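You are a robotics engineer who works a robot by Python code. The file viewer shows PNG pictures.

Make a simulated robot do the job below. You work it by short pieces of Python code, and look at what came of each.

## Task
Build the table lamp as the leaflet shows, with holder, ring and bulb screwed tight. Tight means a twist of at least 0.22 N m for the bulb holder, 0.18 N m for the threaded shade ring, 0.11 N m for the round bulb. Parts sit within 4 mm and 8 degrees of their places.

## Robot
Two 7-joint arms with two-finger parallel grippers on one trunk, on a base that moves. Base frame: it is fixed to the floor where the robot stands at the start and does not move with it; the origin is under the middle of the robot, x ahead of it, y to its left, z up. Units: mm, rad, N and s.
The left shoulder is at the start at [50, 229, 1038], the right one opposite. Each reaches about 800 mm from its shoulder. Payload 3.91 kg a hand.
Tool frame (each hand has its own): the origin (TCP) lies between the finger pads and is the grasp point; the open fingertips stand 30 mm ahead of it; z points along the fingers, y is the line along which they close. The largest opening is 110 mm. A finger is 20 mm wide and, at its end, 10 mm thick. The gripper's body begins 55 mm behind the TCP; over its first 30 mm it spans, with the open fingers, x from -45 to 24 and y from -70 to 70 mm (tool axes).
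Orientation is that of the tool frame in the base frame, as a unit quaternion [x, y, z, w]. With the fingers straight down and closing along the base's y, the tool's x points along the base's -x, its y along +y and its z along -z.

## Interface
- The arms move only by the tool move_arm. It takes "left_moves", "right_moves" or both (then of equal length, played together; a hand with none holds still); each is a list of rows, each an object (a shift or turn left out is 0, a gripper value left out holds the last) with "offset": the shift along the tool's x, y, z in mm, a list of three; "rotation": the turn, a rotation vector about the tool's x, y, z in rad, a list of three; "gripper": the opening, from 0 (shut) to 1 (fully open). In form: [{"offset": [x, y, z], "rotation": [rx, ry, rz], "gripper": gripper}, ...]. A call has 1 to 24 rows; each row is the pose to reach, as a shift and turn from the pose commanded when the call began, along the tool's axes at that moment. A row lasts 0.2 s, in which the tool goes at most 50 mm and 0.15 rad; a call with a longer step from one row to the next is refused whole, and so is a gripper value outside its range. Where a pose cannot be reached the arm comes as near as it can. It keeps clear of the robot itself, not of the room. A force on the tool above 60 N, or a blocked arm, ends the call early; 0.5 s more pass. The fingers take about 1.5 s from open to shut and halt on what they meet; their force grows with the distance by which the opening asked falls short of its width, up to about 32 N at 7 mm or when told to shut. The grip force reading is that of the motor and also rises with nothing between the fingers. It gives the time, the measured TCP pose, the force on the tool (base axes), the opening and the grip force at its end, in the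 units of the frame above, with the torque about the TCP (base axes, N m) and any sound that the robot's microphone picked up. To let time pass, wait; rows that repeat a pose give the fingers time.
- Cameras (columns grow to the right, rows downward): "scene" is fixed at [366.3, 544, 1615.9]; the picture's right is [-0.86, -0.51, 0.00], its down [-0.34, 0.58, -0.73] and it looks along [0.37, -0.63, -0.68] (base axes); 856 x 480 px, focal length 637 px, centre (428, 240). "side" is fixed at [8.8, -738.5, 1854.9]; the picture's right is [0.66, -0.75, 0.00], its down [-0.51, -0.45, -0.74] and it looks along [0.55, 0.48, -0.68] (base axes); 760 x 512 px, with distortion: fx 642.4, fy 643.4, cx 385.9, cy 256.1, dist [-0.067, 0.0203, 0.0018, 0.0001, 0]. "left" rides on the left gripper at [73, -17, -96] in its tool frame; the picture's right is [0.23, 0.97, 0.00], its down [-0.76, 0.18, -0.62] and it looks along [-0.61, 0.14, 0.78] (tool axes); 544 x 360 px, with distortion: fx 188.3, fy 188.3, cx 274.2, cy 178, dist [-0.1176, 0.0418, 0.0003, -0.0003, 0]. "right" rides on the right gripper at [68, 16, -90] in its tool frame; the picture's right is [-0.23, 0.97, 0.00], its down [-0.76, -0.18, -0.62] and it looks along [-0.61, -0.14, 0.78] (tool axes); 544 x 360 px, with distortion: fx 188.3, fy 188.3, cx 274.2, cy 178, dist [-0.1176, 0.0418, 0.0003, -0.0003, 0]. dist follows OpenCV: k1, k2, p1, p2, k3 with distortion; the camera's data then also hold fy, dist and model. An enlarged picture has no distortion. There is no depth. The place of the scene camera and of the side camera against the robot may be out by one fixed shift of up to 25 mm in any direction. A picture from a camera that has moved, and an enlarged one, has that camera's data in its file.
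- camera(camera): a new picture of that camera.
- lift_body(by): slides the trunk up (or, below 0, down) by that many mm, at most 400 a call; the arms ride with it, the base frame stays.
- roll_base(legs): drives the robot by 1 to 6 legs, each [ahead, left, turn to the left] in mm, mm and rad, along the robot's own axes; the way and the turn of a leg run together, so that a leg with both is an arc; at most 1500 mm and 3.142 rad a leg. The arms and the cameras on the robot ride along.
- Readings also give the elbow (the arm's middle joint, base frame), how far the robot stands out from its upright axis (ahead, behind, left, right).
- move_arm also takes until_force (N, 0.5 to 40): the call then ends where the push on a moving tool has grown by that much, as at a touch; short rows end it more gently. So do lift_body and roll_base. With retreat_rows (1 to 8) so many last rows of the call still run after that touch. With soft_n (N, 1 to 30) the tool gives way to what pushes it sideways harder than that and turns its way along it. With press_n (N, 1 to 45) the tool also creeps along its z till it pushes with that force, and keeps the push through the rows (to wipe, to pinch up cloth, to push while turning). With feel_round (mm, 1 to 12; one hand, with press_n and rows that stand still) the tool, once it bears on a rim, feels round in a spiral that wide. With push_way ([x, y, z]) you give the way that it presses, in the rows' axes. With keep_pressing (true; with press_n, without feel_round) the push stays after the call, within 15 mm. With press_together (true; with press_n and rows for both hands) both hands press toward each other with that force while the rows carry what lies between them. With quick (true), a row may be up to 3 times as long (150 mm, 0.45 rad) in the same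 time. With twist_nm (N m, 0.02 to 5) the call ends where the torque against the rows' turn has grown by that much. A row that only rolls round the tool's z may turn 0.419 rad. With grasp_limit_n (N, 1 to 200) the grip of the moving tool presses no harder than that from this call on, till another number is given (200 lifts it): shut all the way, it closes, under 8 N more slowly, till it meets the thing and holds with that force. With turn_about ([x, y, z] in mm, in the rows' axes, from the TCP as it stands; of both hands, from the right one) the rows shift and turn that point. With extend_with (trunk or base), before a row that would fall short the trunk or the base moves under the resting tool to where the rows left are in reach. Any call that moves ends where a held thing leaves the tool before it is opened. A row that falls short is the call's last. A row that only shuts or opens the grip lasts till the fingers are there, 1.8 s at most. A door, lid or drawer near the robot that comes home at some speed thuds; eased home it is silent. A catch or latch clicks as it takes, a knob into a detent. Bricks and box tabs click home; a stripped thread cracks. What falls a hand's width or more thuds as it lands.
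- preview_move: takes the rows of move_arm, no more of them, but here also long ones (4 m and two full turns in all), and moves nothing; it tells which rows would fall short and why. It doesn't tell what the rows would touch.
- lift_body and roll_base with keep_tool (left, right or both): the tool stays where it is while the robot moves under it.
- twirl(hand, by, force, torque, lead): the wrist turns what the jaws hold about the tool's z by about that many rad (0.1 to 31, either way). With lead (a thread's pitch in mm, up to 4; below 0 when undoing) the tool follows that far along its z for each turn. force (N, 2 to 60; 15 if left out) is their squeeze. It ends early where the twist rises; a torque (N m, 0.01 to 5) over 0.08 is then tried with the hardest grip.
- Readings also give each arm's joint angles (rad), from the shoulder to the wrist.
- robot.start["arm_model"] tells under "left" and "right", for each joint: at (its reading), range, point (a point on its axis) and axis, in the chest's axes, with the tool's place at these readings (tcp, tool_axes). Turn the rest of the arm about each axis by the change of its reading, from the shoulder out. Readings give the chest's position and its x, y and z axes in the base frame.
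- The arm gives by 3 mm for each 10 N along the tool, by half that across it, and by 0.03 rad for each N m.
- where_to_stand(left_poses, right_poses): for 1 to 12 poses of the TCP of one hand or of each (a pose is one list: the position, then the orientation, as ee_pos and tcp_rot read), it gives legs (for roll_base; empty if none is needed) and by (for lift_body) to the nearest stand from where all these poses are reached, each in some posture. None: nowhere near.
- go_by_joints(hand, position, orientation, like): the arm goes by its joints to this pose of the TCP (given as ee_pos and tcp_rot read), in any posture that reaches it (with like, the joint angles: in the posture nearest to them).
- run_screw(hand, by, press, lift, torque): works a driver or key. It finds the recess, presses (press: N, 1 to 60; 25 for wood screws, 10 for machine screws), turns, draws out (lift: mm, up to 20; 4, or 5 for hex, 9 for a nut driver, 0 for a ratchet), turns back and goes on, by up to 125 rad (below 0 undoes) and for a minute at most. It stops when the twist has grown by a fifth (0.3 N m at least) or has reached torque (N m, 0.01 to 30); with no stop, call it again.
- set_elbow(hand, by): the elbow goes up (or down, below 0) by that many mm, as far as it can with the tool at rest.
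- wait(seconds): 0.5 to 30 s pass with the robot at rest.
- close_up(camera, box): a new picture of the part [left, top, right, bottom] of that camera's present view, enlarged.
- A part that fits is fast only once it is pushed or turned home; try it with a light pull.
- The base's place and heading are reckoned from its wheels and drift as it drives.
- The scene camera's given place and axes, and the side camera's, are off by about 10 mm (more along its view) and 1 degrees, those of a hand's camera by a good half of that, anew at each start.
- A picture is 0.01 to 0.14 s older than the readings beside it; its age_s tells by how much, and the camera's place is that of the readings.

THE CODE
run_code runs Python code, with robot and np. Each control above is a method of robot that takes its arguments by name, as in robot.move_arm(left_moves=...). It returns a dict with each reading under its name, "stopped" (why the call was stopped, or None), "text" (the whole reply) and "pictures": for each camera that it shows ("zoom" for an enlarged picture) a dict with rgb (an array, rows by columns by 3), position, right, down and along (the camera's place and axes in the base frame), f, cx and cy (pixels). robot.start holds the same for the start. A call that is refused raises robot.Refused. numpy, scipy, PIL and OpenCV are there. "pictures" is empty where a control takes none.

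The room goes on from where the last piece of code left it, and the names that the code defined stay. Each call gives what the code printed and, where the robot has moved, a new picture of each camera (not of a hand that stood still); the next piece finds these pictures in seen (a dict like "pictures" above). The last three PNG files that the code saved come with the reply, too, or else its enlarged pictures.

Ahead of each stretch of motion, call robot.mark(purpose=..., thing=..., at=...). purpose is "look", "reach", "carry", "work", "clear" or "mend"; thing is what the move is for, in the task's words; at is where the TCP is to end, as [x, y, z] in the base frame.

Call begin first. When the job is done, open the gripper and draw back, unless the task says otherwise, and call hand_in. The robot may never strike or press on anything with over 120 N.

Request:
begin()

```text
The code runs in /workdir/runs/start0.
time_s: 0.0
left_ee_pos: [409.3, 83.4, 1114.6]
left_tcp_rot: [-0.001, 1.0, 0.0, -0.001]
left_force: [0.3, -0.3, -0.7]
left_wrist_torque: [0.01, -0.02, 0.01]
left_finger_gap: 110.0
left_finger_force: 0.0
left_joint angles: [2.019, 0.405, -1.3, 1.518, -1.141, 2.011, -1.871]
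left_elbow: [310.7, 334.6, 1170.0]
right_ee_pos: [304.6, -177.4, 1073.5]
right_tcp_rot: [0.0, 1.0, 0.0, -0.001]
right_force: [-0.2, 0.1, -1.2]
right_wrist_torque: [0.0, 0.0, 0.05]
right_finger_gap: 110.0
right_finger_force: 0.1
right_joint angles: [1.934, 0.808, -1.143, 2.075, -0.965, 2.011, -1.679]
right_elbow: [259.9, -438.7, 1126.4]
trunk travel left (down, up): [-258.0, 245.0]
robot x, y, heading: [2.3, -2.0, -0.005]
stands out: [453.0, 295.0, 401.0, 508.0]
chest position: [-0.5, 0.8, 1037.4]
chest axes: [[1.0, 0.0, 0.0], [0.0, 1.0, 0.0], [0.0, 0.0, 1.0]]
at 0 s; pictures: scene, right, left, side
```

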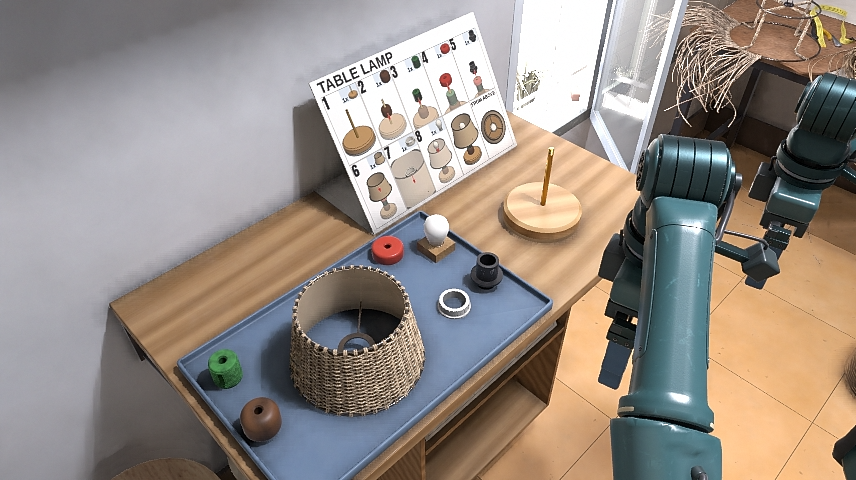

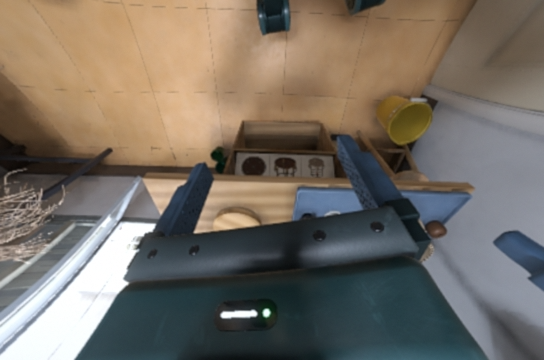

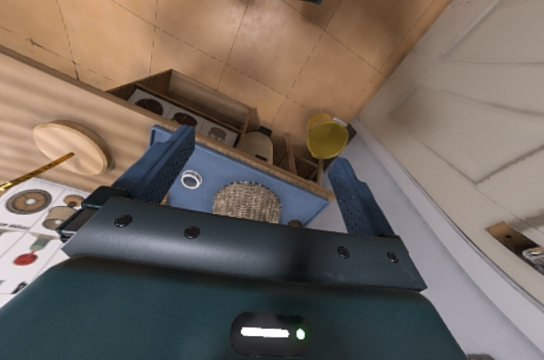

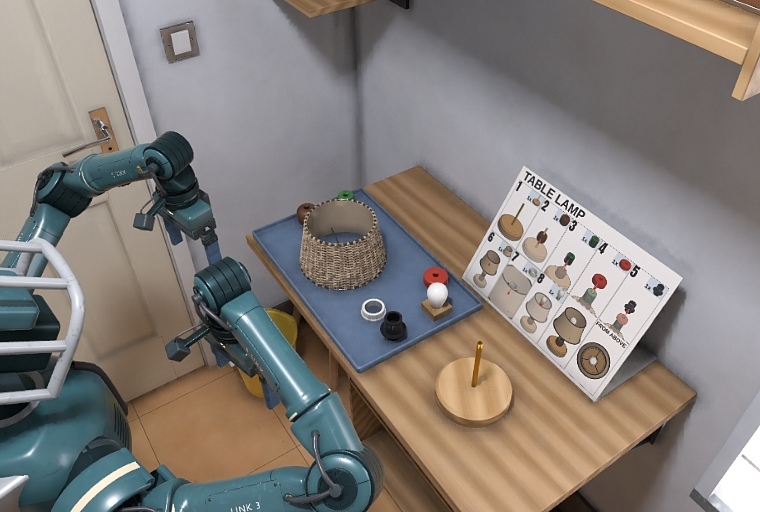

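```python
from PIL import Image
import cv2, os
def save(p,name):
    Image.fromarray(p['rgb'] if isinstance(p,dict) else p).save(name)
print(robot.start.keys())
for k,v in robot.start['pictures'].items():
    print(k,{a:b for a,b in v.items() if a!='rgb'})
print(robot.start['arm_model'])
r=robot.close_up(camera='scene',box=[300,0,530,240]); save(r['pictures']['zoom'],'a.png'); print(r['text'], r['pictures']['zoom']['rgb'].shape)
r=robot.close_up(camera='side',box=[455,160,695,410]); save(r['pictures']['zoom'],'b.png')
print({a:b for a,b in r['pictures']['zoom'].items() if a!='rgb'})
```

```text
dict_keys(['stopped', 'text', 'time_s', 'left_ee_pos', 'left_tcp_rot', 'left_force', 'left_wrist_torque', 'left_finger_gap', 'left_finger_force', 'left_joint angles', 'left_elbow', 'right_ee_pos', 'right_tcp_rot', 'right_force', 'right_wrist_torque', 'right_finger_gap', 'right_finger_force', 'right_joint angles', 'right_elbow', 'trunk travel left (down, up)', 'robot x, y, heading', 'stands out', 'chest position', 'chest axes', 'pictures', 'arm_model'])
scene {'position': array([ 366.3,  544. , 1615.9]), 'right': array([-0.8618, -0.5072,  0.    ]), 'down': array([-0.3442,  0.5848, -0.7345]), 'along': array([ 0.3725, -0.633 , -0.6786]), 'f': 637.0, 'cx': 428.0, 'cy': 240.0, 'age_s': 0.03}
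right {'position': array([ 237. , -160.4, 1164.4]), 'right': array([2.272e-01, 9.739e-01, 5.000e-04]), 'down': array([ 0.7618, -0.178 ,  0.6229]), 'along': array([ 0.6067, -0.1412, -0.7823]), 'f': 188.3, 'cx': 274.2, 'cy': 178.0, 'fy': 188.3, 'dist': array([-0.1176,  0.0418,  0.0003, -0.0003,  0.    ]), 'model': 'radial', 'age_s': 0.026}
left {'position': array([ 336.5,   65.3, 1210.4]), 'right': array([-0.2294,  0.9733,  0.0012]), 'down': array([0.762 , 0.1788, 0.6224]), 'along': array([ 0.6056,  0.1437, -0.7827]), 'f': 188.3, 'cx': 274.2, 'cy': 178.0, 'fy': 188.3, 'dist': array([-0.1176,  0.0418,  0.0003, -0.0003,  0.    ]), 'model': 'radial', 'age_s': 0.033}
side {'position': array([   8.8, -738.5, 1854.9]), 'right': array([ 0.6567, -0.7541,  0.    ]), 'down': array([-0.5113, -0.4452, -0.7351]), 'along': array([ 0.5544,  0.4827, -0.678 ]), 'f': 642.4, 'cx': 385.9, 'cy': 256.1, 'fy': 643.4, 'dist': array([-0.067 ,  0.0203,  0.0018,  0.0001,  0.    ]), 'model': 'radial', 'age_s': 0.023}
{'left': {'at': [2.019, 0.40422, -1.29992, 1.51774, -1.14145, 2.00992, -1.87117], 'range': [[-1.15192, 2.96706], [-0.40143, 2.56563], [-2.56563, 2.56563], [0.03491, 2.51327], [-2.86234, 2.86234], [-2.00713, 2.00713], [-3.00197, 3.00197]], 'point': [[50.0, 164.6, 0.0], [50.0, 229.0, 0.0], [127.1, 265.6, 37.1], [311.4, 333.2, 131.6], [353.5, 259.1, 180.1], [408.4, 82.8, 266.9], [408.4, 82.8, 211.9]], 'axis': [[0.0, -1.0, 0.0], [-0.4334, 0.0, 0.9012], [-0.8286, -0.3932, -0.3985], [0.5124, -0.246, -0.8227], [-0.2691, 0.8638, -0.4259], [0.9548, 0.2973, -0.0001], [-0.0001, 0.0008, 1.0]], 'slides': [False, False, False, False, False, False, False], 'tcp': [408.4, 82.7, 76.9], 'tool_axes': [[-1.0, -0.0015, -0.0001], [-0.0015, 1.0, -0.0008], [0.0001, -0.0008, -1.0]]}, 'right': {'at': [1.93348, 0.80739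, -1.14319, 2.07485, -0.96587, 2.00992, -1.67848], 'range': [[-1.15192, 2.96706], [-0.40143, 2.56563], [-2.56563, 2.56563], [0.03491, 2.51327], [-2.86234, 2.86234], [-2.00713, 2.00713], [-3.00197, 3.00197]], 'point': [[50.0, -164.6, 0.0], [50.0, -229.0, 0.0], [110.1, -296.2, 22.8], [259.7, -440.4, 88.4], [284.9, -360.6, 139.6], [304.8, -177.0, 226.3], [304.8, -177.0, 171.3]], 'axis': [[0.0, -1.0, 0.0], [0.3547, 0.0, -0.935], [0.6464, -0.7225, 0.2453], [-0.6029, -0.2867, 0.7445], [0.0973, 0.8998, 0.4252], [-0.9942, 0.1074, 0.0001], [-0.0001, 0.0001, -1.0]], 'slides': [False, False, False, False, False, False, False], 'tcp': [304.7, -177.0, 36.3], 'tool_axes': [[-1.0, -0.0001, 0.0001], [-0.0001, 1.0, 0.0001], [-0.0001, 0.0001, -1.0]]}}
2.00 times; it has an f, cx and cy of its own (480, 856, 3)
{'position': array([   8.8, -738.5, 1854.9]), 'right': array([ 0.6567, -0.7541,  0.    ]), 'down': array([-0.5113, -0.4452, -0.7351]), 'along': array([ 0.5544,  0.4827, -0.678 ]), 'f': 1292.6, 'cx': -6.1, 'cy': 196.8, 'age_s': 0.023}
at 0 s; pictures: a.png, b.png
```

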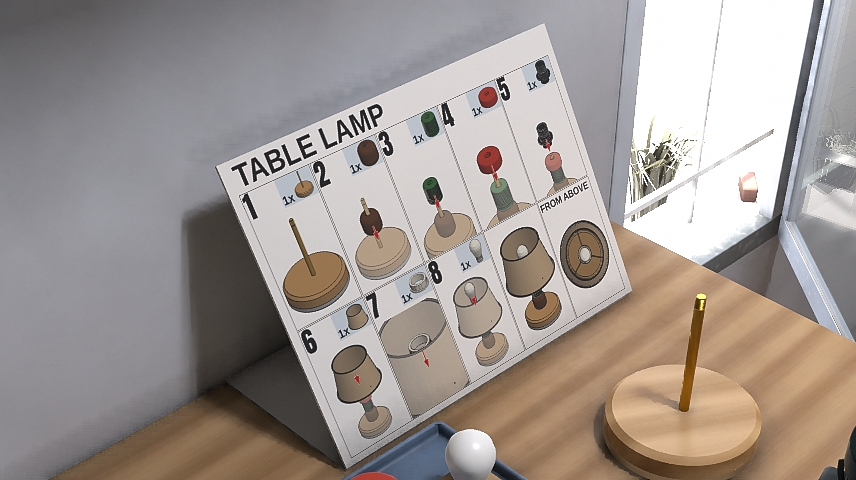

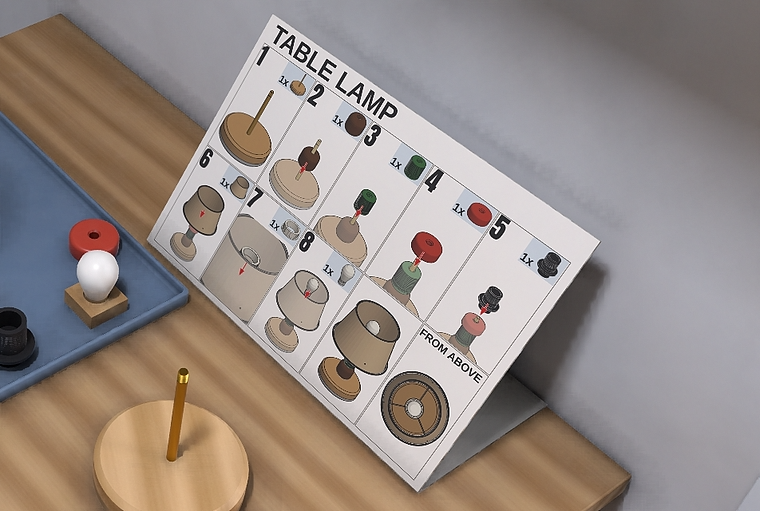

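```python
def zoom(cam,box,name=None):
    r=robot.close_up(camera=cam,box=box); p=r['pictures']['zoom']
    if name: save(p,name)
    return p
zoom('side',[490,170,610,290],'a.png')
zoom('side',[570,240,690,350],'b.png')
zoom('side',[460,235,620,400],'c.png')
```

```text
at 0 s; pictures: a.png, b.png, c.png
```

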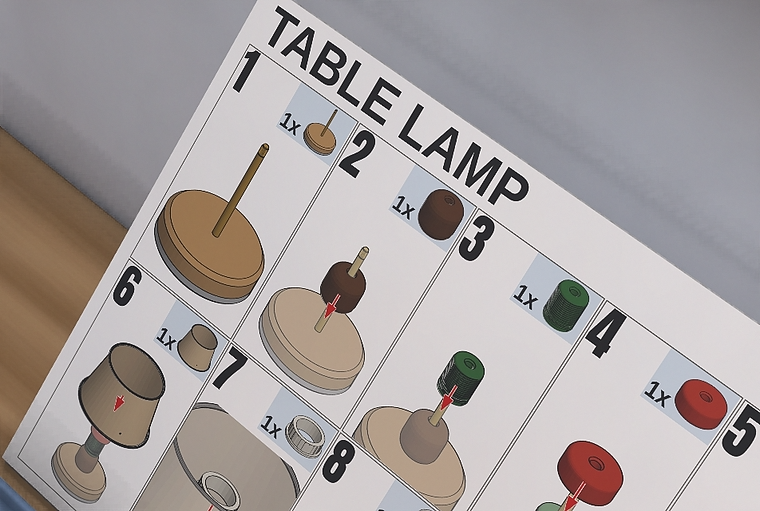

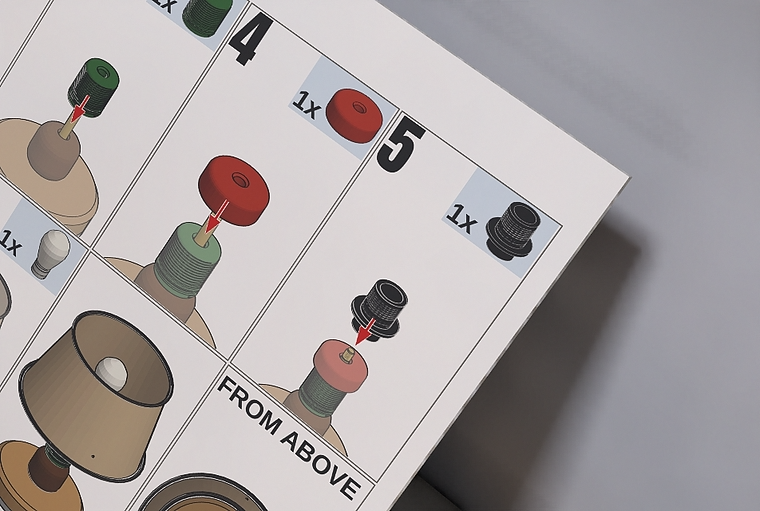

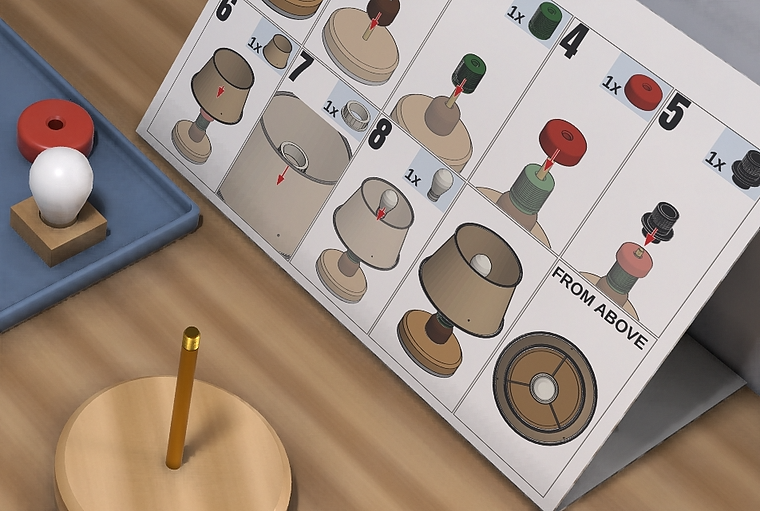

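```python
zoom('scene',[360,200,520,330],'a.png')
zoom('scene',[270,255,450,425],'b.png')
zoom('scene',[180,335,320,450],'c.png')
```

```text
at 0 s; pictures: a.png, b.png, c.png
```

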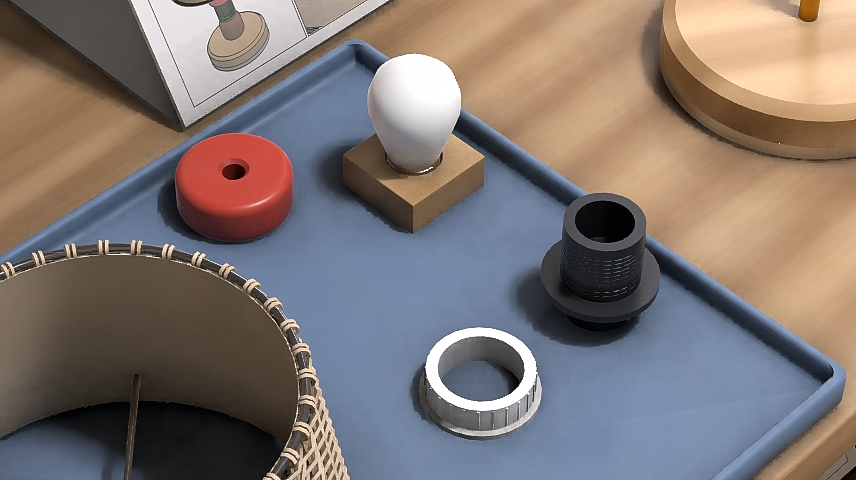

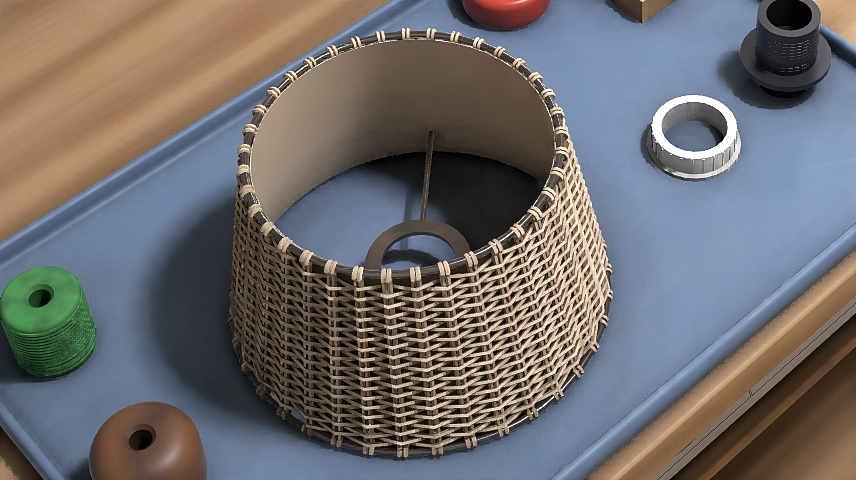

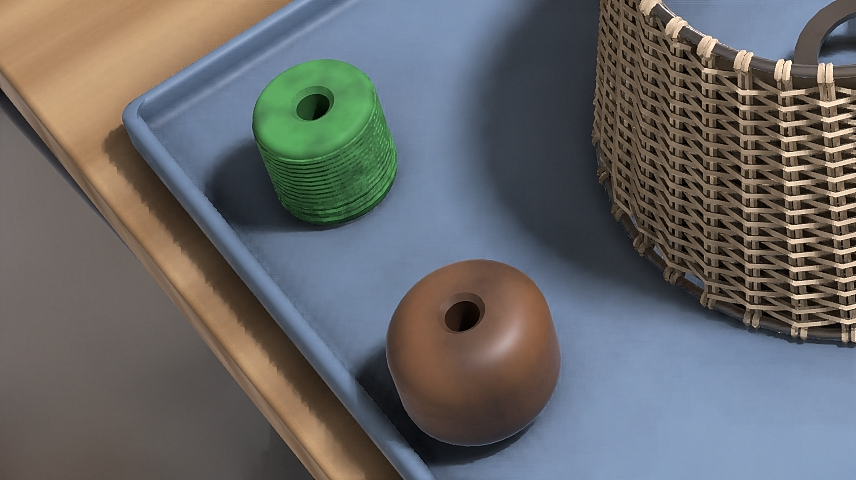

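```python
zoom('side',[345,260,465,350],'a.png')
zoom('side',[280,180,400,300],'b.png')
zoom('side',[420,330,530,435],'c.png')
```

```text
at 0 s; pictures: a.png, b.png, c.png
```

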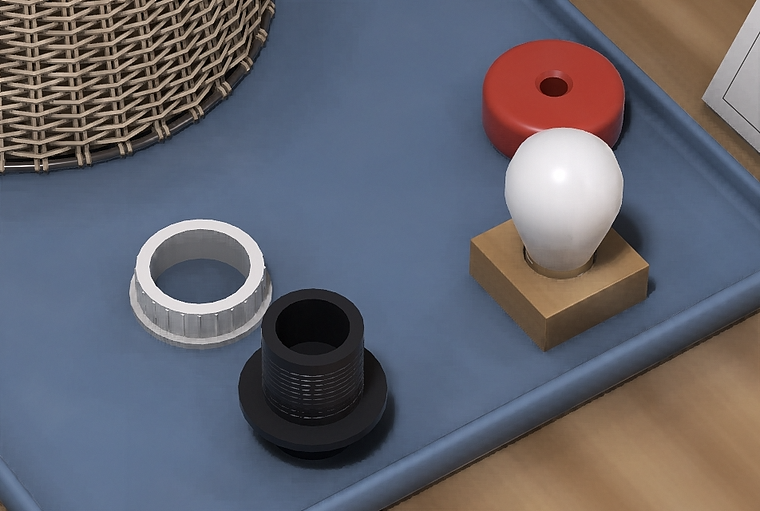

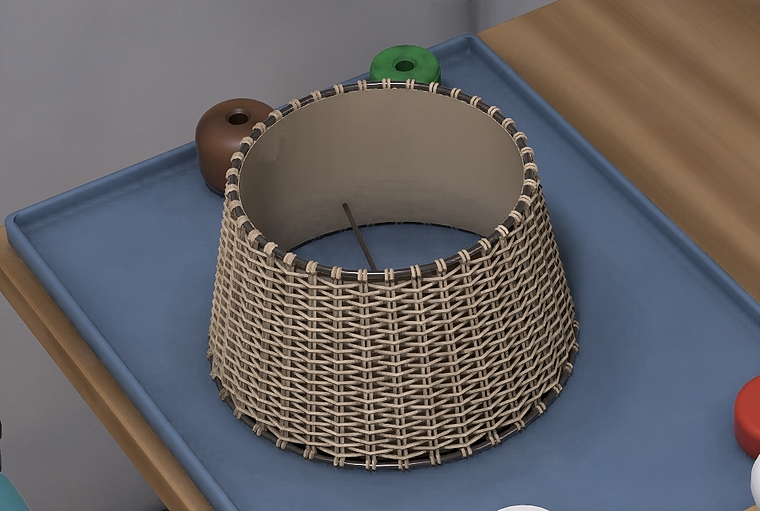

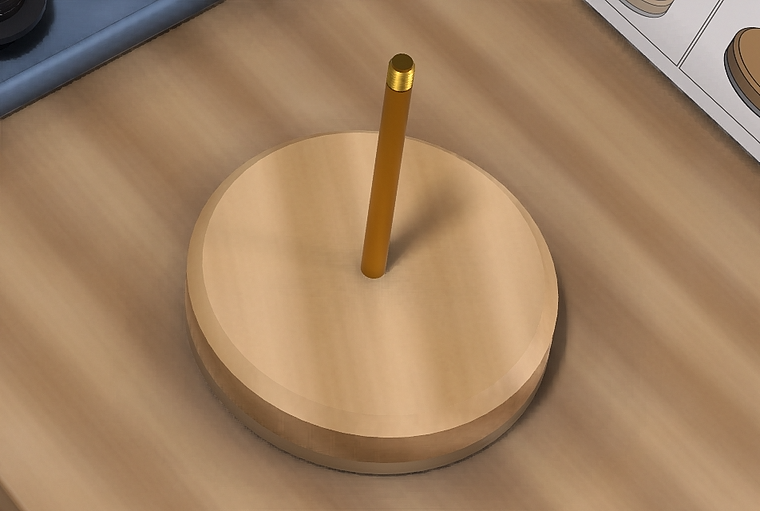

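```python
from scipy.spatial.transform import Rotation as Rot
from scipy.optimize import least_squares
np.set_printoptions(precision=2,suppress=True,linewidth=150)
def cdir(p,uv):
    f=p['f'];fy=p.get('fy',f)
    if 'dist' in p and p['dist'] is not None:
        K=np.array([[f,0,p['cx']],[0,fy,p['cy']],[0,0,1]])
        x,y=cv2.undistortPoints(np.array([[uv]],float),K,np.array(p['dist'],float)).ravel()
    else: x,y=(uv[0]-p['cx'])/f,(uv[1]-p['cy'])/fy
    return np.array([x,y,1.])
def cR(p): return np.array([p['right'],p['down'],p['along']]).T
def ray(p,uv):
    d=cR(p)@cdir(p,uv); return np.array(p['position'],float),d/np.linalg.norm(d)
def tri(*rays):
    A=np.zeros((3,3));b=np.zeros(3)
    for o,d in rays:
        M=np.eye(3)-np.outer(d,d);A+=M;b+=M@o
    X=np.linalg.solve(A,b)
    return X,[float(np.linalg.norm(np.cross(X-o,d)).round(1)) for o,d in rays]
def onz(r,z):
    o,d=r; return o+d*(z-o[2])/d[2]
def proj(p,X):
    c=cR(p).T@(np.array(X,float)-p['position'])
    if 'dist' in p:
        K=np.array([[p['f'],0,p['cx']],[0,p.get('fy',p['f']),p['cy']],[0,0,1]])
        return cv2.projectPoints(c[None],np.zeros(3),np.zeros(3),K,np.array(p['dist'],float))[0].ravel()
    return np.array([p['f']*c[0]/c[2]+p['cx'],p['f']*c[1]/c[2]+p['cy']])
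Z={}
Z['sA']=zoom('scene',[360,200,520,330]);Z['sB']=zoom('scene',[270,255,450,425]);Z['sC']=zoom('scene',[180,335,320,450]);Z['sL']=zoom('scene',[300,0,530,240])
Z['dA']=zoom('side',[345,260,465,350]);Z['dB']=zoom('side',[280,180,400,300]);Z['dC']=zoom('side',[420,330,530,435]);Z['dL']=zoom('side',[455,160,695,410])
Z['sD']=zoom('scene',[490,138,600,248],'a.png')
for n,a,ua,b,ub in [('red','sA',(234,168),'dA',(554,83)),('holder','sA',(605,219),'dA',(312,324)),('ring','sA',(481,369),'dA',(200,264)),('green','sC',(315,103),'dB',(404,65)),('brown','sC',(464,312),'dB',(239,117)),('rodtop','sL',(701,297),'dC',(402,62)),('L1','sL',(217,166),'dL',(274,14)),('L2','sL',(544,24),'dL',(600,241)),('L3','sL',(632,291),'dL',(418,491)),('L4','sL',(346,468),'dL',(147,240))]:
    print(n,*tri(ray(Z[a],ua),ray(Z[b],ub)))
Z['sH']=zoom('scene',[570,170,830,400],'b.png')
Z['dH']=zoom('side',[120,170,300,420],'c.png')
```

```text
red [ 859.61 -140.32  835.08] [8.2, 8.2]
holder [ 675.64 -169.31  867.77] [8.9, 8.9]
ring [697.96 -93.51 826.81] [9.8, 9.8]
green [925.44 203.27 850.06] [8.4, 8.4]
brown [823.24 241.16 851.01] [9.5, 9.5]
rodtop [ 662.25 -383.5   969.05] [7.8, 7.8]
L1 [1056.71 -215.92 1066.29] [5.1, 5.1]
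L2 [ 941.7  -612.13 1072.32] [4.7, 4.7]
L3 [ 801.13 -573.68  816.36] [8.4, 8.4]
L4 [ 914.63 -176.6   808.8 ] [7.6, 7.6]
at 0 s; pictures: a.png, b.png, c.png
```

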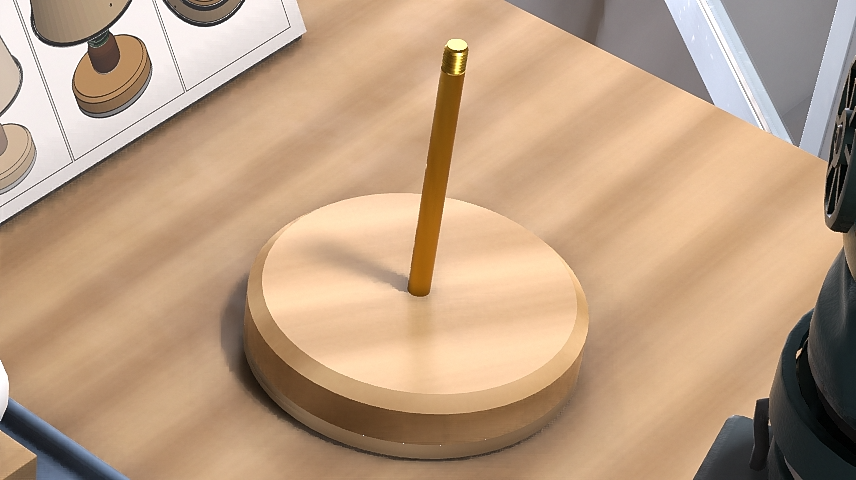

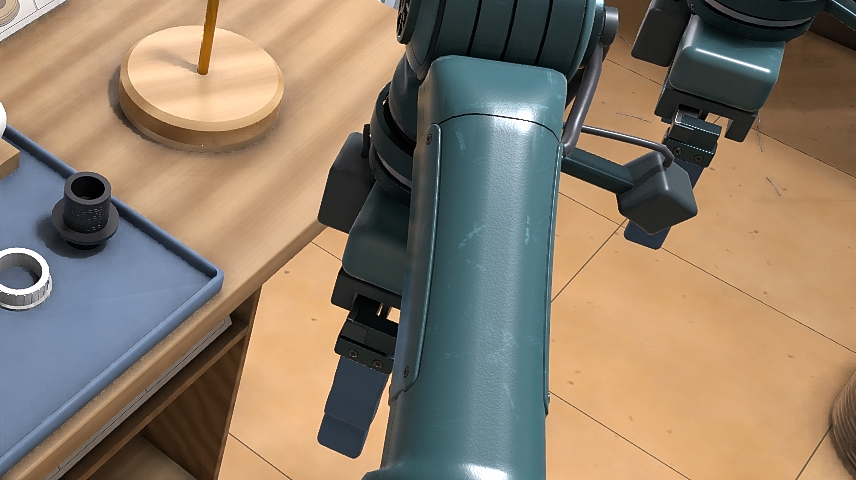

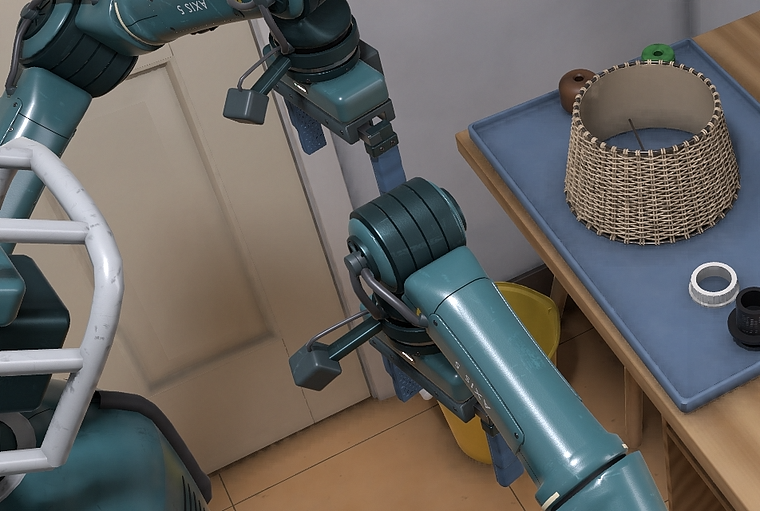

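```python
Z['lA']=zoom('left',[0,90,180,240],'a.png')
Z['lB']=zoom('left',[140,110,350,250],'b.png')
Z['rA']=zoom('right',[130,130,480,270],'c.png')
for k in ['lA','lB','rA']: print({a:b for a,b in Z[k].items() if a!='rgb'},Z[k]['rgb'].shape)
S=robot.start['pictures']
for uv in [(110,304),(636,178),(430,430),(600,283)]: print(onz(ray(S['scene'],uv),805))
for uv in [(246,237),(417,166),(697,394),(470,505)]: print(onz(ray(S['side'],uv),805))
```

```text
{'position': array([ 336.5,   65.3, 1210.4]), 'right': array([-0.23,  0.97,  0.  ]), 'down': array([0.76, 0.18, 0.62]), 'along': array([ 0.61,  0.14, -0.78]), 'f': 413.0, 'cx': 693.5, 'cy': 210.5, 'age_s': 0.033} (358, 544, 3)
{'position': array([ 336.5,   65.3, 1210.4]), 'right': array([-0.23,  0.97,  0.  ]), 'down': array([0.76, 0.18, 0.62]), 'along': array([ 0.61,  0.14, -0.78]), 'f': 451.1, 'cx': 349.6, 'cy': 174.1, 'age_s': 0.033} (358, 544, 3)
{'position': array([ 237. , -160.4, 1164.4]), 'right': array([0.23, 0.97, 0.  ]), 'down': array([ 0.76, -0.18,  0.62]), 'along': array([ 0.61, -0.14, -0.78]), 'f': 269.3, 'cx': 222.5, 'cy': 145.1, 'age_s': 0.026} (358, 544, 3)
[1194.17  197.99  805.  ]
[ 532.72 -598.71  805.  ]
[607.6  128.32 805.  ]
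[ 496.11 -269.45  805.  ]
[690.83 318.99 805.  ]
[1210.64  190.45  805.  ]
[ 969.48 -720.38  805.  ]
[ 489.41 -510.7   805.  ]
at 0 s; pictures: a.png, b.png, c.png
```

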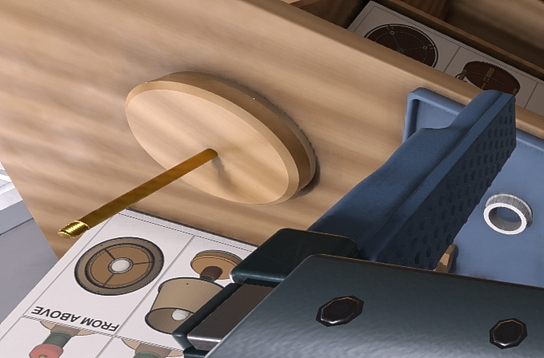

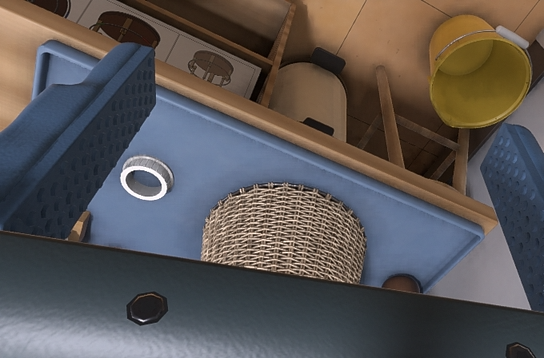

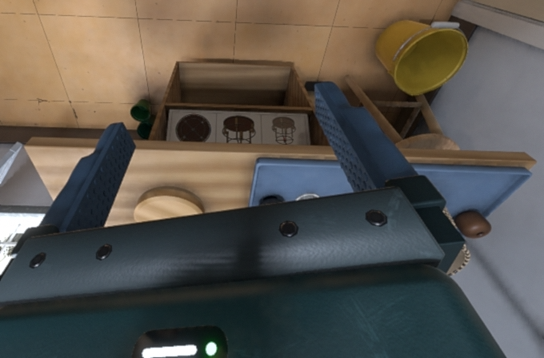

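```python
from PIL import ImageDraw
def zc(cam,uv,k=6):
    W,H={'scene':(856,480),'side':(760,512),'left':(544,360),'right':(544,360)}[cam]
    w,h=W/k,H/k
    l=min(max(uv[0]-w/2,0),W-w);t=min(max(uv[1]-h/2,0),H-h)
    return zoom(cam,[float(l),float(t),float(l+w),float(t+h)])
def tiles(items,name,half=40,sc=3,cols=4):
    # items: (label,pic,uv) ; tile shows ticks every 10 px of pic, centre = uv
    T=2*half*sc; rows=(len(items)+cols-1)//cols
    out=Image.new('RGB',(T*cols,T*rows))
    for i,(lab,p,uv) in enumerate(items):
        M=np.array([[sc,0,-(uv[0]-half)*sc],[0,sc,-(uv[1]-half)*sc]],float)
        im=Image.fromarray(cv2.warpAffine(p['rgb'],M,(T,T),flags=cv2.INTER_CUBIC))
        d=ImageDraw.Draw(im);c=T//2
        for a,b in [((c-14,c),(c-4,c)),((c+4,c),(c+14,c)),((c,c-14),(c,c-4)),((c,c+4),(c,c+14))]: d.line([a,b],fill=(0,255,255))
        d.text((3,3),f'{lab} {uv[0]:.1f},{uv[1]:.1f}',fill=(255,0,255)); d.rectangle([0,0,T-1,T-1],outline=(0,0,0))
        out.paste(im,((i%cols)*T,(i//cols)*T))
    out.save(name)
def conv(p,uv,q):
    o,d=ray(p,uv); return proj(q,o+1000*d)
pts0={'red':('sA',(234,168),'dA',(554,83)),'holder':('sA',(605,219),'dA',(312,324)),'ring':('sA',(481,369),'dA',(200,264)),'green':('sC',(315,103),'dB',(404,65)),'brown':('sC',(464,312),'dB',(239,117)),'rodtop':('sD',(456,45),'dC',(402,62)),'L1':('sL',(217,166),'dL',(274,14)),'L2':('sL',(544,24),'dL',(600,241)),'L3':('sL',(632,291),'dL',(418,491)),'L4':('sL',(346,468),'dL',(147,240)),'rodbase':('sD',(419,289),'dC',(373,269)),'blk1':('sA',(414,206),'dA',(471,239)),'blk2':('sA',(485,156),'dA',(545,317)),'tabBL':('S',(110,304),'D',(417,166))}
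Z['S']=S['scene'];Z['D']=S['side']
OB={}
for n,(a,ua,b,ub) in pts0.items():
    for cam,k,u in [('scene',a,ua),('side',b,ub)]:
        p=zc(cam,conv(Z[k],u,S[cam])); OB[n,cam]=[p,conv(Z[k],u,p)]
tiles([(n,*OB[n,'scene']) for n in pts0],'a.png');tiles([(n,*OB[n,'side']) for n in pts0],'b.png')
```

```text
at 0 s; pictures: a.png, b.png
```

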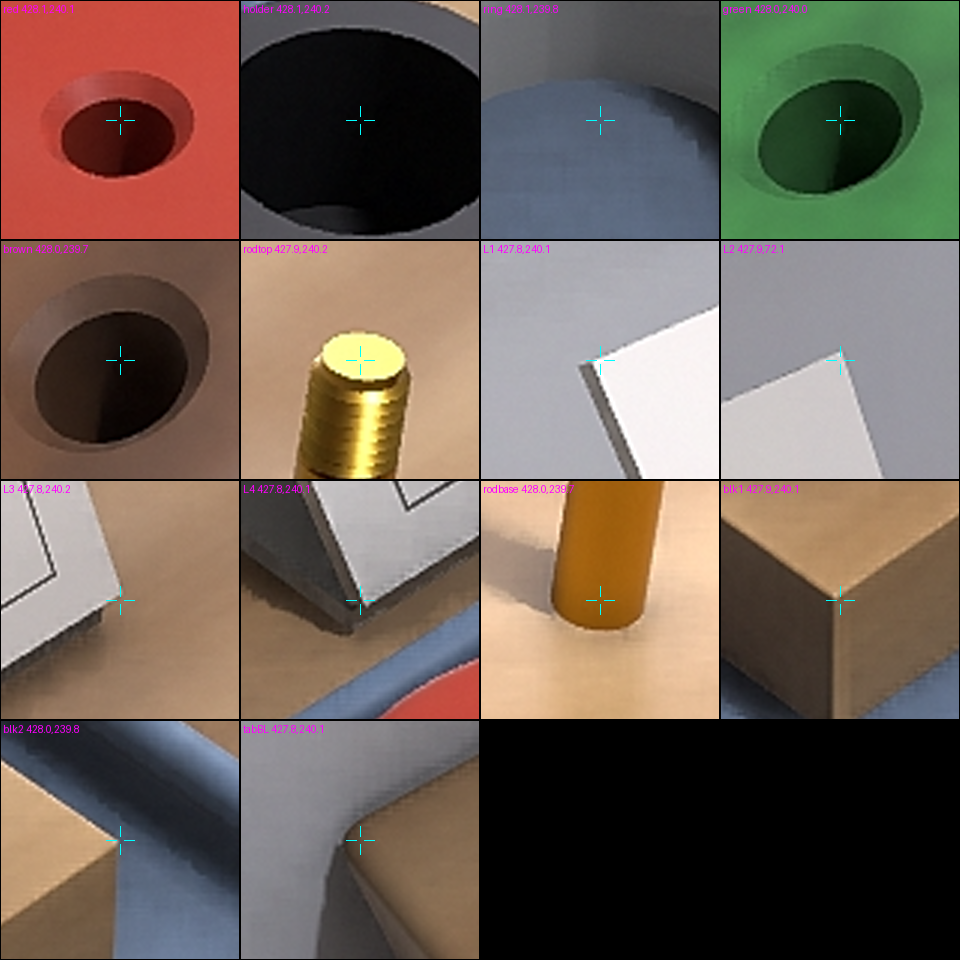

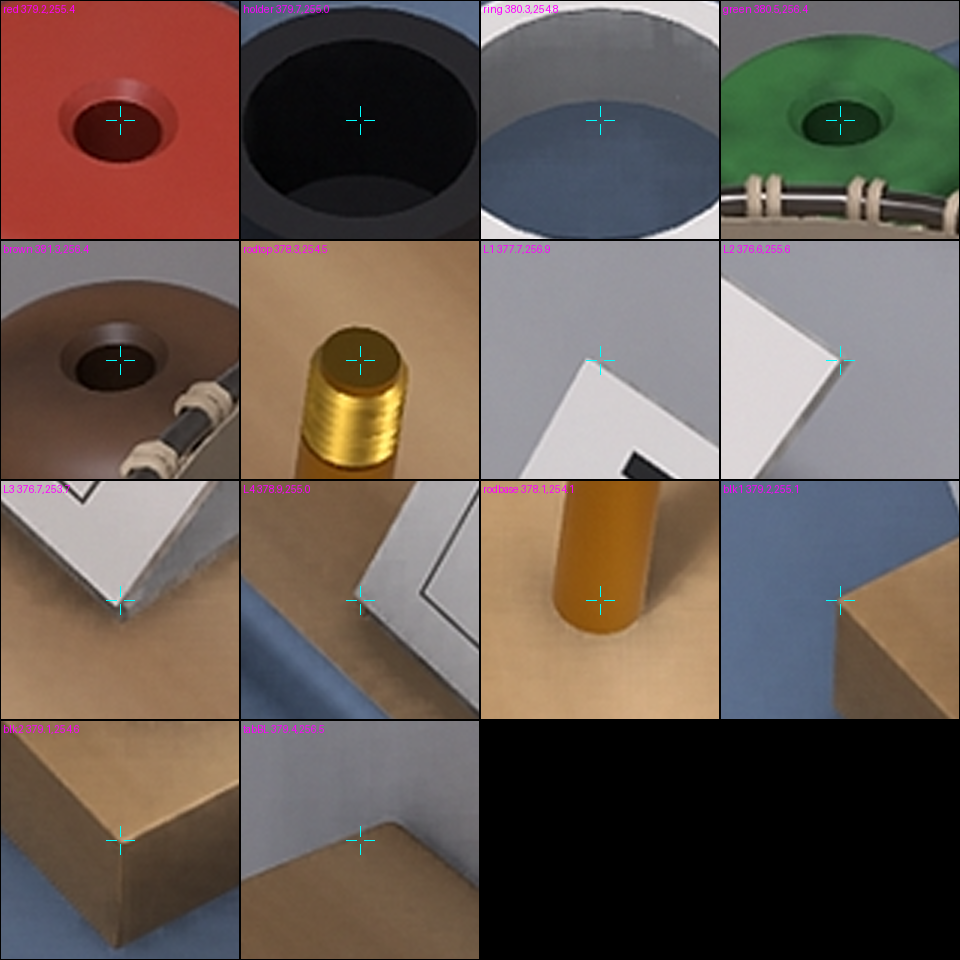

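```python
def adj(key,t,half=40,sc=3): OB[key][1]=np.array(OB[key][1])+(np.array(t)-half*sc)/sc
for n,t in dict(red=(117.5,125.5),holder=(121,131.5),ring=(120,120),green=(110,122),brown=(108.5,123),rodtop=(123,116),L1=(112,121),L2=(122,110),L3=(121,114),L4=(127,126),rodbase=(118,126),blk1=(116,118),blk2=(119,121)).items(): adj((n,'scene'),t)
for n,t in dict(red=(118.5,122),holder=(120.5,128),ring=(120,124),green=(121.5,119),brown=(114,117.5),rodtop=(121,119),L1=(107,118),L2=(118,119),L3=(117,126),L4=(114,114),rodbase=(118,116),blk1=(118,121),blk2=(122,121)).items(): adj((n,'side'),t)
del OB['tabBL','scene'],OB['tabBL','side']
def pose(r,h): return np.array(r[h+'_ee_pos'],float),Rot.from_quat(r[h+'_tcp_rot']).as_matrix()
st=robot.start
it=[];FT={}
for h,sg,cam in [('left',1,'scene'),('right',1,'scene'),('left',1,'side'),('right',1,'side'),('right',-1,'side')]:
    t,R=pose(st,h);X=t+R@[0,sg*60,30]
    p=zc(cam,proj(S[cam],X));FT[h,sg,cam]=p
    it.append((f'{h}{sg}{cam}',p,proj(p,X)))
tiles(it,'a.png',half=160,sc=1,cols=3)
for n,cam,k,u in [('rodtop','left','lA',(64,234)),('rodbase','left','lA',(212,153)),('ring','left','lB',(143.5,182)),('brown','right','rA',(480,233))]:
    p=zc(cam,conv(Z[k],u,S[cam])); OB[n,cam]=[p,conv(Z[k],u,p)]
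tiles([(str(k),*OB[k]) for k in [('rodtop','left'),('rodbase','left'),('ring','left'),('brown','right'),('ring','scene'),('holder','scene')]],'b.png',half=80,sc=2,cols=3)
```

```text
at 0 s; pictures: a.png, b.png
```

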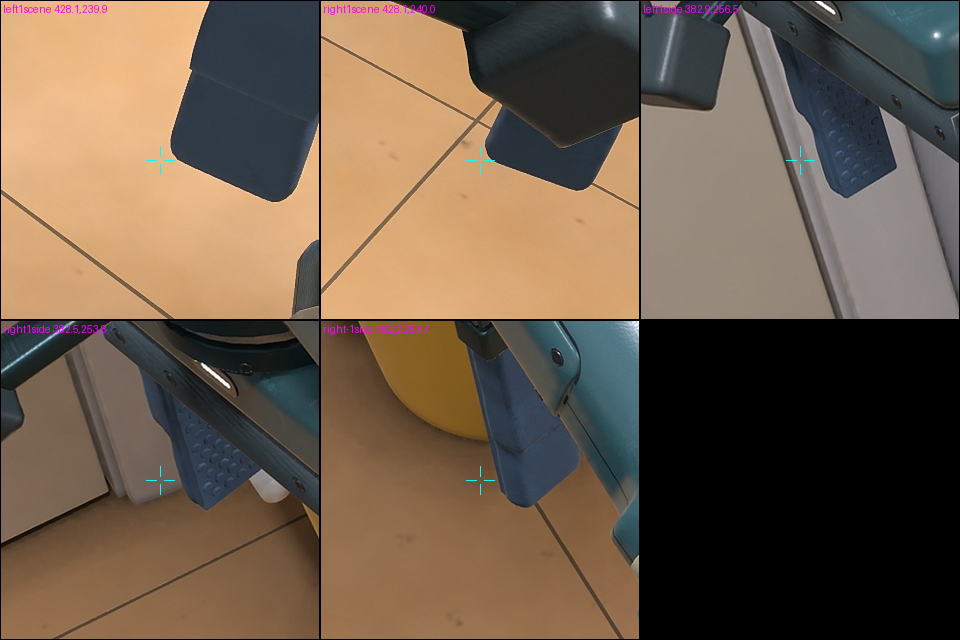

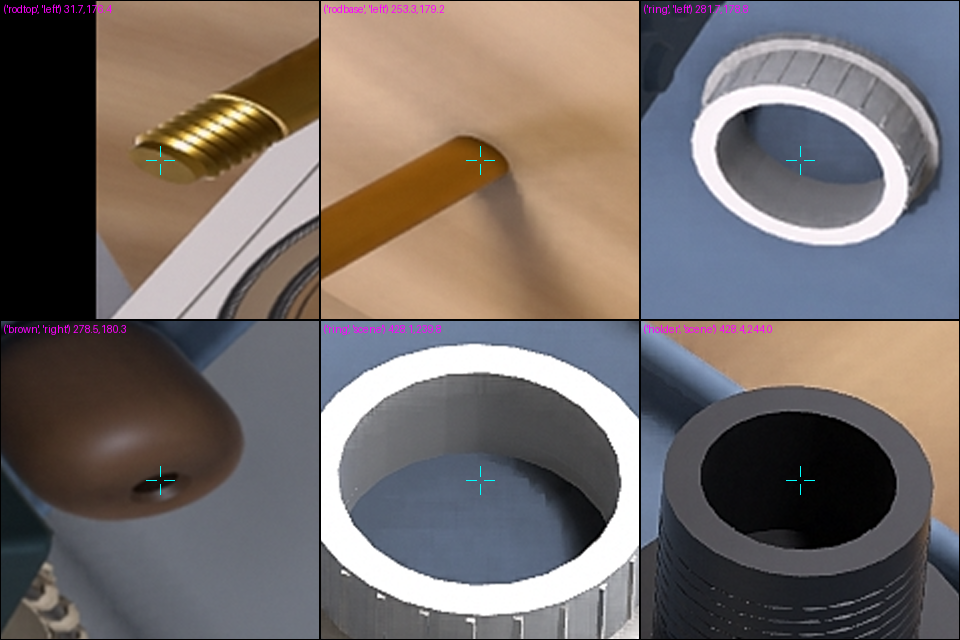

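```python
adj(('rodtop','left'),(165,164),80,2);adj(('rodbase','left'),(159,159),80,2);adj(('ring','left'),(160,165),80,2);adj(('brown','right'),(159,166),80,2);adj(('ring','scene'),(160,159),80,2);adj(('holder','scene'),(158.5,160),80,2)
# observation: dict(pt=name or None, X=known point, cam, p, uv, sig(mm), ep)
OBS=[dict(pt=n,cam=c,p=v[0],uv=np.array(v[1]),sig=0.4 if c in('scene','side') else 1.5,ep=0) for (n,c),v in OB.items()]
for (h,sg,cam),tl,tp in [(('left',1,'scene'),(228,183),[0,64,30]),(('right',1,'scene'),(216,177),[0,64,30]),(('left',1,'side'),(232,183),[0,55,30]),(('right',1,'side'),(206,190),[11,55,30]),(('right',-1,'side'),(236,168),[0,-64,30])]:
    t,R=pose(st,h);p=FT[h,sg,cam];uv=proj(p,t+R@[0,sg*60,30])+np.array(tl)-160
    OBS.append(dict(pt=None,X=t+R@np.array(tp,float),cam=cam,p=p,uv=uv,sig=1.5,ep=0))
CAMS=['scene','side','left','right']
CAL={c:np.zeros(6) for c in CAMS}
def fixp(p,cam,cal=None):
    c=(cal or CAL)[cam];R=cR(p);q=dict(p)
    q['position']=np.array(p['position'],float)+R@c[:3]
    R2=R@Rot.from_rotvec(c[3:]).as_matrix()
    q['right'],q['down'],q['along']=R2.T
    return q
def BA():
    names=sorted({o['pt'] for o in OBS if o['pt']})
    for o in OBS:
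        if 'd' not in o: d=cdir(o['p'],o['uv']);o['d']=d/np.linalg.norm(d)
    X0=[tri(*[ray(o['p'],o['uv']) for o in OBS if o['pt']==n])[0] for n in names]
    def un(x): return {c:x[6*i:6*i+6] for i,c in enumerate(CAMS)},x[24:27],dict(zip(names,x[27:].reshape(-1,3)))
    def res(x):
        cal,sh,P=un(x);r=[]
        for o in OBS:
            q=fixp(o['p'],o['cam'],cal);X=P[o['pt']] if o['pt'] else o['X']
            r+=list(np.cross(X-q['position'],cR(q)@o['d'])/o['sig'])
        for c in CAMS[:2]: r+=list((cal[c][:3]-cR(S[c]).T@sh)/[7,7,12])+list(cal[c][3:]/0.013)
        for c in CAMS[2:]: r+=list(cal[c][:3]/[4,4,6])+list(cal[c][3:]/0.008)
        r+=list(sh/12)+list((P['rodtop']-P['rodbase'])[:2]/0.3)+[(P['L1']-P['L2'])[2]/.3,(P['L3']-P['L4'])[2]/.3,(P['blk1']-P['blk2'])[2]/.3]
        return np.array(r)
    s=least_squares(res,np.r_[np.zeros(27),np.ravel(X0)],x_scale='jac')
    cal,sh,P=un(s.x);CAL.update(cal)
    C=np.sqrt(np.diag(np.linalg.inv(s.jac.T@s.jac)))
    for i,o in enumerate(OBS):
        e=np.linalg.norm(s.fun[3*i:3*i+3])*o['sig']
        if e>0.5:print(o['pt'],o['cam'],round(e,1))
    for c in CAMS: print(c,cal[c][:3],np.degrees(cal[c][3:]))
    for i,n in enumerate(names): print(n,P[n],C[27+3*i:30+3*i])
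    return P
P=BA()
```

```text
rodtop left 0.7
rodbase left 0.6
ring left 0.6
brown right 0.6
None scene 0.9
None scene 0.8
None side 1.2
None side 1.6
None side 0.9
scene [-9.33 -5.6  -1.46] [-0.34 -0.23  0.09]
side [ -6.54  -7.9  -17.75] [-0.3  -0.29  0.3 ]
left [ 2.2   0.52 -3.2 ] [-0.01  0.05  0.05]
right [ 2.98 -0.46 -6.25] [-0.06  0.71 -0.18]
L1 [1061.24 -203.37 1065.46] [4.45 2.79 3.27]
L2 [ 951.6  -607.29 1065.53] [4.52 3.67 3.29]
L3 [ 807.86 -568.45  806.11] [3.79 3.41 3.78]
L4 [ 917.29 -164.38  806.17] [3.77 2.35 3.77]
blk1 [ 776.63 -154.04  828.3 ] [2.82 1.93 3.04]
blk2 [ 763.55 -201.45  828.36] [2.8  1.98 3.03]
brown [821.89 254.72 856.44] [3.32 2.57 3.46]
green [925.23 216.4  853.91] [3.98 2.73 3.8 ]
holder [ 677.99 -157.45  864.13] [2.21 1.66 2.49]
red [ 862.65 -128.09  832.29] [3.35 2.14 3.38]
ring [699.53 -81.49 825.28] [2.34 1.64 2.77]
rodbase [ 666.96 -374.07  833.92] [2.47 2.22 2.84]
rodtop [ 666.93 -374.1   964.55] [2.44 2.2  2.17]
at 0 s; pictures: none, as the robot has not moved
```

```python
def circ(c,r,n=180):
    a=np.linspace(0,2*np.pi,n,endpoint=False);return np.array(c,float)+r*np.c_[np.cos(a),np.sin(a),0*a]
def projN(p,X):
    c=(np.array(X,float)-p['position'])@cR(p)
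    if 'dist' in p:
        K=np.array([[p['f'],0,p['cx']],[0,p.get('fy',p['f']),p['cy']],[0,0,1]])
        return cv2.projectPoints(c,np.zeros(3),np.zeros(3),K,np.array(p['dist'],float))[0].reshape(-1,2)
    return np.c_[p['f']*c[:,0]/c[:,2]+p['cx'],p['f']*c[:,1]/c[:,2]+p['cy']]
def overlay(q,curves,name,sc=1):
    im=Image.fromarray(q['rgb']).resize((q['rgb'].shape[1]*sc,q['rgb'].shape[0]*sc),Image.BICUBIC);d=ImageDraw.Draw(im)
    for X in curves:
        for u,v in (projN(q,X)+.5)*sc-.5:
            if abs(u)<1e4 and abs(v)<1e4: d.point((round(u),round(v)),fill=(0,255,255))
    im.save(name)
def fitcirc(obs,x0,fix={}):
    # obs: list of (fixed pic, [uv]); x0=[x,y,z,r]
    rs=[ray(q,u) for q,us in obs for u in us]
    def res(x):
        return [np.linalg.norm((onz(r,x[2])-x[:3])[:2])-x[3] for r in rs]+[(x[k]-v)*100 for k,v in fix.items()]
    s=least_squares(res,x0);return s.x,np.abs(s.fun).max().round(2)
F={k:fixp(v,{'s':'scene','d':'side','l':'left','r':'right'}[k[0].lower()]) for k,v in Z.items()}
def fx(n): return {0:P[n][0],1:P[n][1]}
print('shade top (wire middle)',fitcirc([(F['sB'],[(418,35),(245,160),(402,275),(561,140),(299,69),(528,72),(296,254),(506,242)]),(F['dB'],[(375,85),(232,180),(388,275),(531,180),(302,264),(480,249),(470,102),(283,109)])],[780,90,930,78]))
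print('shade bottom outer',fitcirc([(F['sB'],[(420,457),(350,449),(520,424),(600,330),(245,368)]),(F['dB'],[(388,468),(290,450),(490,445),(565,385),(218,385)])],[780,90,812,100]))
for n,ob in [('holder',[(F['sA'],[(564,219),(647,222),(605,193),(605,250)]),(F['dA'],[(261,326),(364,328),(312,289),(312,367)])]),('holder',[(F['sA'],[(574,219),(635,221),(605,200),(605,242)]),(F['dA'],[(275,326),(350,327),(312,298),(312,355)])]),('holder',[(F['sA'],[(540,270),(660,277),(600,316)]),(F['dA'],[(239,386),(387,388),(313,447)])]),
 ('ring',[(F['sA'],[(425,368),(538,370),(481,327),(481,411)]),(F['dA'],[(135,265),(266,266),(200,219),(200,313)])]),('ring',[(F['sA'],[(437,368),(525,370),(481,336),(481,402)]),(F['dA'],[(150,265),(251,266),(200,229),(200,303)])]),('ring',[(F['sA'],[(420,390),(542,390),(481,436)]),(F['dA'],[(130,292),(272,292),(200,344)])]),('ring',[(F['sA'],[(481,440)]),(F['dA'],[(200,349),(130,297)])]),
 ('rodbase',[(F['sD'],[(262,287),(577,300),(419,394)]),(F['dC'],[(202,260),(543,278),(385,424)])]),('rodbase',[(F['sD'],[(246,295),(590,312),(425,414)]),(F['dC'],[(187,270),(559,290),(385,438)])]),('rodbase',[(F['sD'],[(425,459),(244,340)]),(F['dC'],[(385,474),(185,315)])])]:
    print(n,fitcirc(ob,np.r_[P[n],20],fx(n)))
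```

```text
shade top (wire middle) (array([777.25,  87.66, 929.35,  80.31]), np.float64(1.58))
shade bottom outer (array([778.62,  87.48, 809.49, 103.55]), np.float64(1.24))
holder (array([ 677.99, -157.45,  864.03,   18.84]), np.float64(0.8))
holder (array([ 677.99, -157.45,  864.45,   13.8 ]), np.float64(0.41))
holder (array([ 677.99, -157.45,  829.96,   27.8 ]), np.float64(1.0))
ring (array([699.53, -81.49, 825.44,  25.17]), np.float64(0.5))
ring (array([699.53, -81.49, 825.28,  19.65]), np.float64(0.23))
ring (array([699.53, -81.49, 811.22,  27.74]), np.float64(0.39))
ring (array([699.53, -81.49, 808.4 ,  27.77]), np.float64(0.28))
rodbase (array([ 666.96, -374.07,  832.76,   69.06]), np.float64(2.95))
rodbase (array([ 666.96, -374.07,  828.52,   75.18]), np.float64(0.58))
rodbase (array([ 666.96, -374.07,  801.73,   74.31]), np.float64(0.35))
at 0 s; pictures: none, as the robot has not moved
```

```python
sc_=np.array([777.8,87.6])
q=fixp(zc('scene',(357,325)),'scene');F['sp']=q
print('spider outer',fitcirc([(F['sB'],[(420,220),(366,262),(470,250),(385,231),(452,228)])],[778,88,830,30],{0:sc_[0],1:sc_[1]}))
print('spider inner',fitcirc([(F['sB'],[(420,233),(381,262),(456,256),(395,241),(443,239)])],[778,88,830,20],{0:sc_[0],1:sc_[1]}))
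save(q,'a.png')
def axd(q,uv,c):
    o,d=ray(q,uv);t=((np.array(c[:2])-o[:2])@d[:2])/(d[:2]@d[:2]);X=o+t*d
    return round(float(d[0]*(X-np.r_[c[:2],0])[1]-d[1]*(X-np.r_[c[:2],0])[0])/np.linalg.norm(d[:2]),1),round(X[2],1)
print('brown',axd(F['sC'],(392,380),P['brown']),axd(F['sC'],(553,322),P['brown']),axd(F['dB'],(197,155),P['brown']))
print('green',axd(F['sC'],(265,167),P['green']),axd(F['sC'],(386,120),P['green']))
print('red',axd(F['sA'],(176,185),P['red']),axd(F['sA'],(294,180),P['red']),axd(F['dA'],(483,100),P['red']),axd(F['dA'],(625,105),P['red']))
B,e=tri(ray(F['sA'],(414.5,100)),ray(F['dA'],(564,186)));print('bulb',B,e,axd(F['sA'],(368,100),B),axd(F['dA'],(505,186),B))
F['bs']=fixp(zc('scene',(436,237),8),'scene');F['bd']=fixp(zc('side',(437,300),10),'side')
cs=[circ([B[0],B[1],B[2]+22.5*np.sin(a)],22.5*np.cos(a),90) for a in np.radians([0,30,60])]
overlay(F['bs'],cs,'b.png');overlay(F['bd'],cs,'c.png')
```

```text
spider outer (array([777.8 ,  87.6 , 835.43,  28.49]), np.float64(0.54))
spider inner (array([777.8 ,  87.6 , 833.77,  20.58]), np.float64(0.47))
brown (np.float64(27.3), np.float64(837.4)) (np.float64(-26.8), np.float64(833.6)) (np.float64(26.8), np.float64(831.1))
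green (np.float64(22.3), np.float64(832.1)) (np.float64(-21.3), np.float64(831.2))
red (np.float64(28.5), np.float64(825.2)) (np.float64(-29.1), np.float64(823.4)) (np.float64(28.3), np.float64(821.0)) (np.float64(-29.3), np.float64(823.6))
bulb [ 793.87 -184.43  865.17] [0.1, 0.1] (np.float64(22.3), np.float64(865.5)) (np.float64(22.4), np.float64(863.4))
at 0 s; pictures: a.png, b.png, c.png
```

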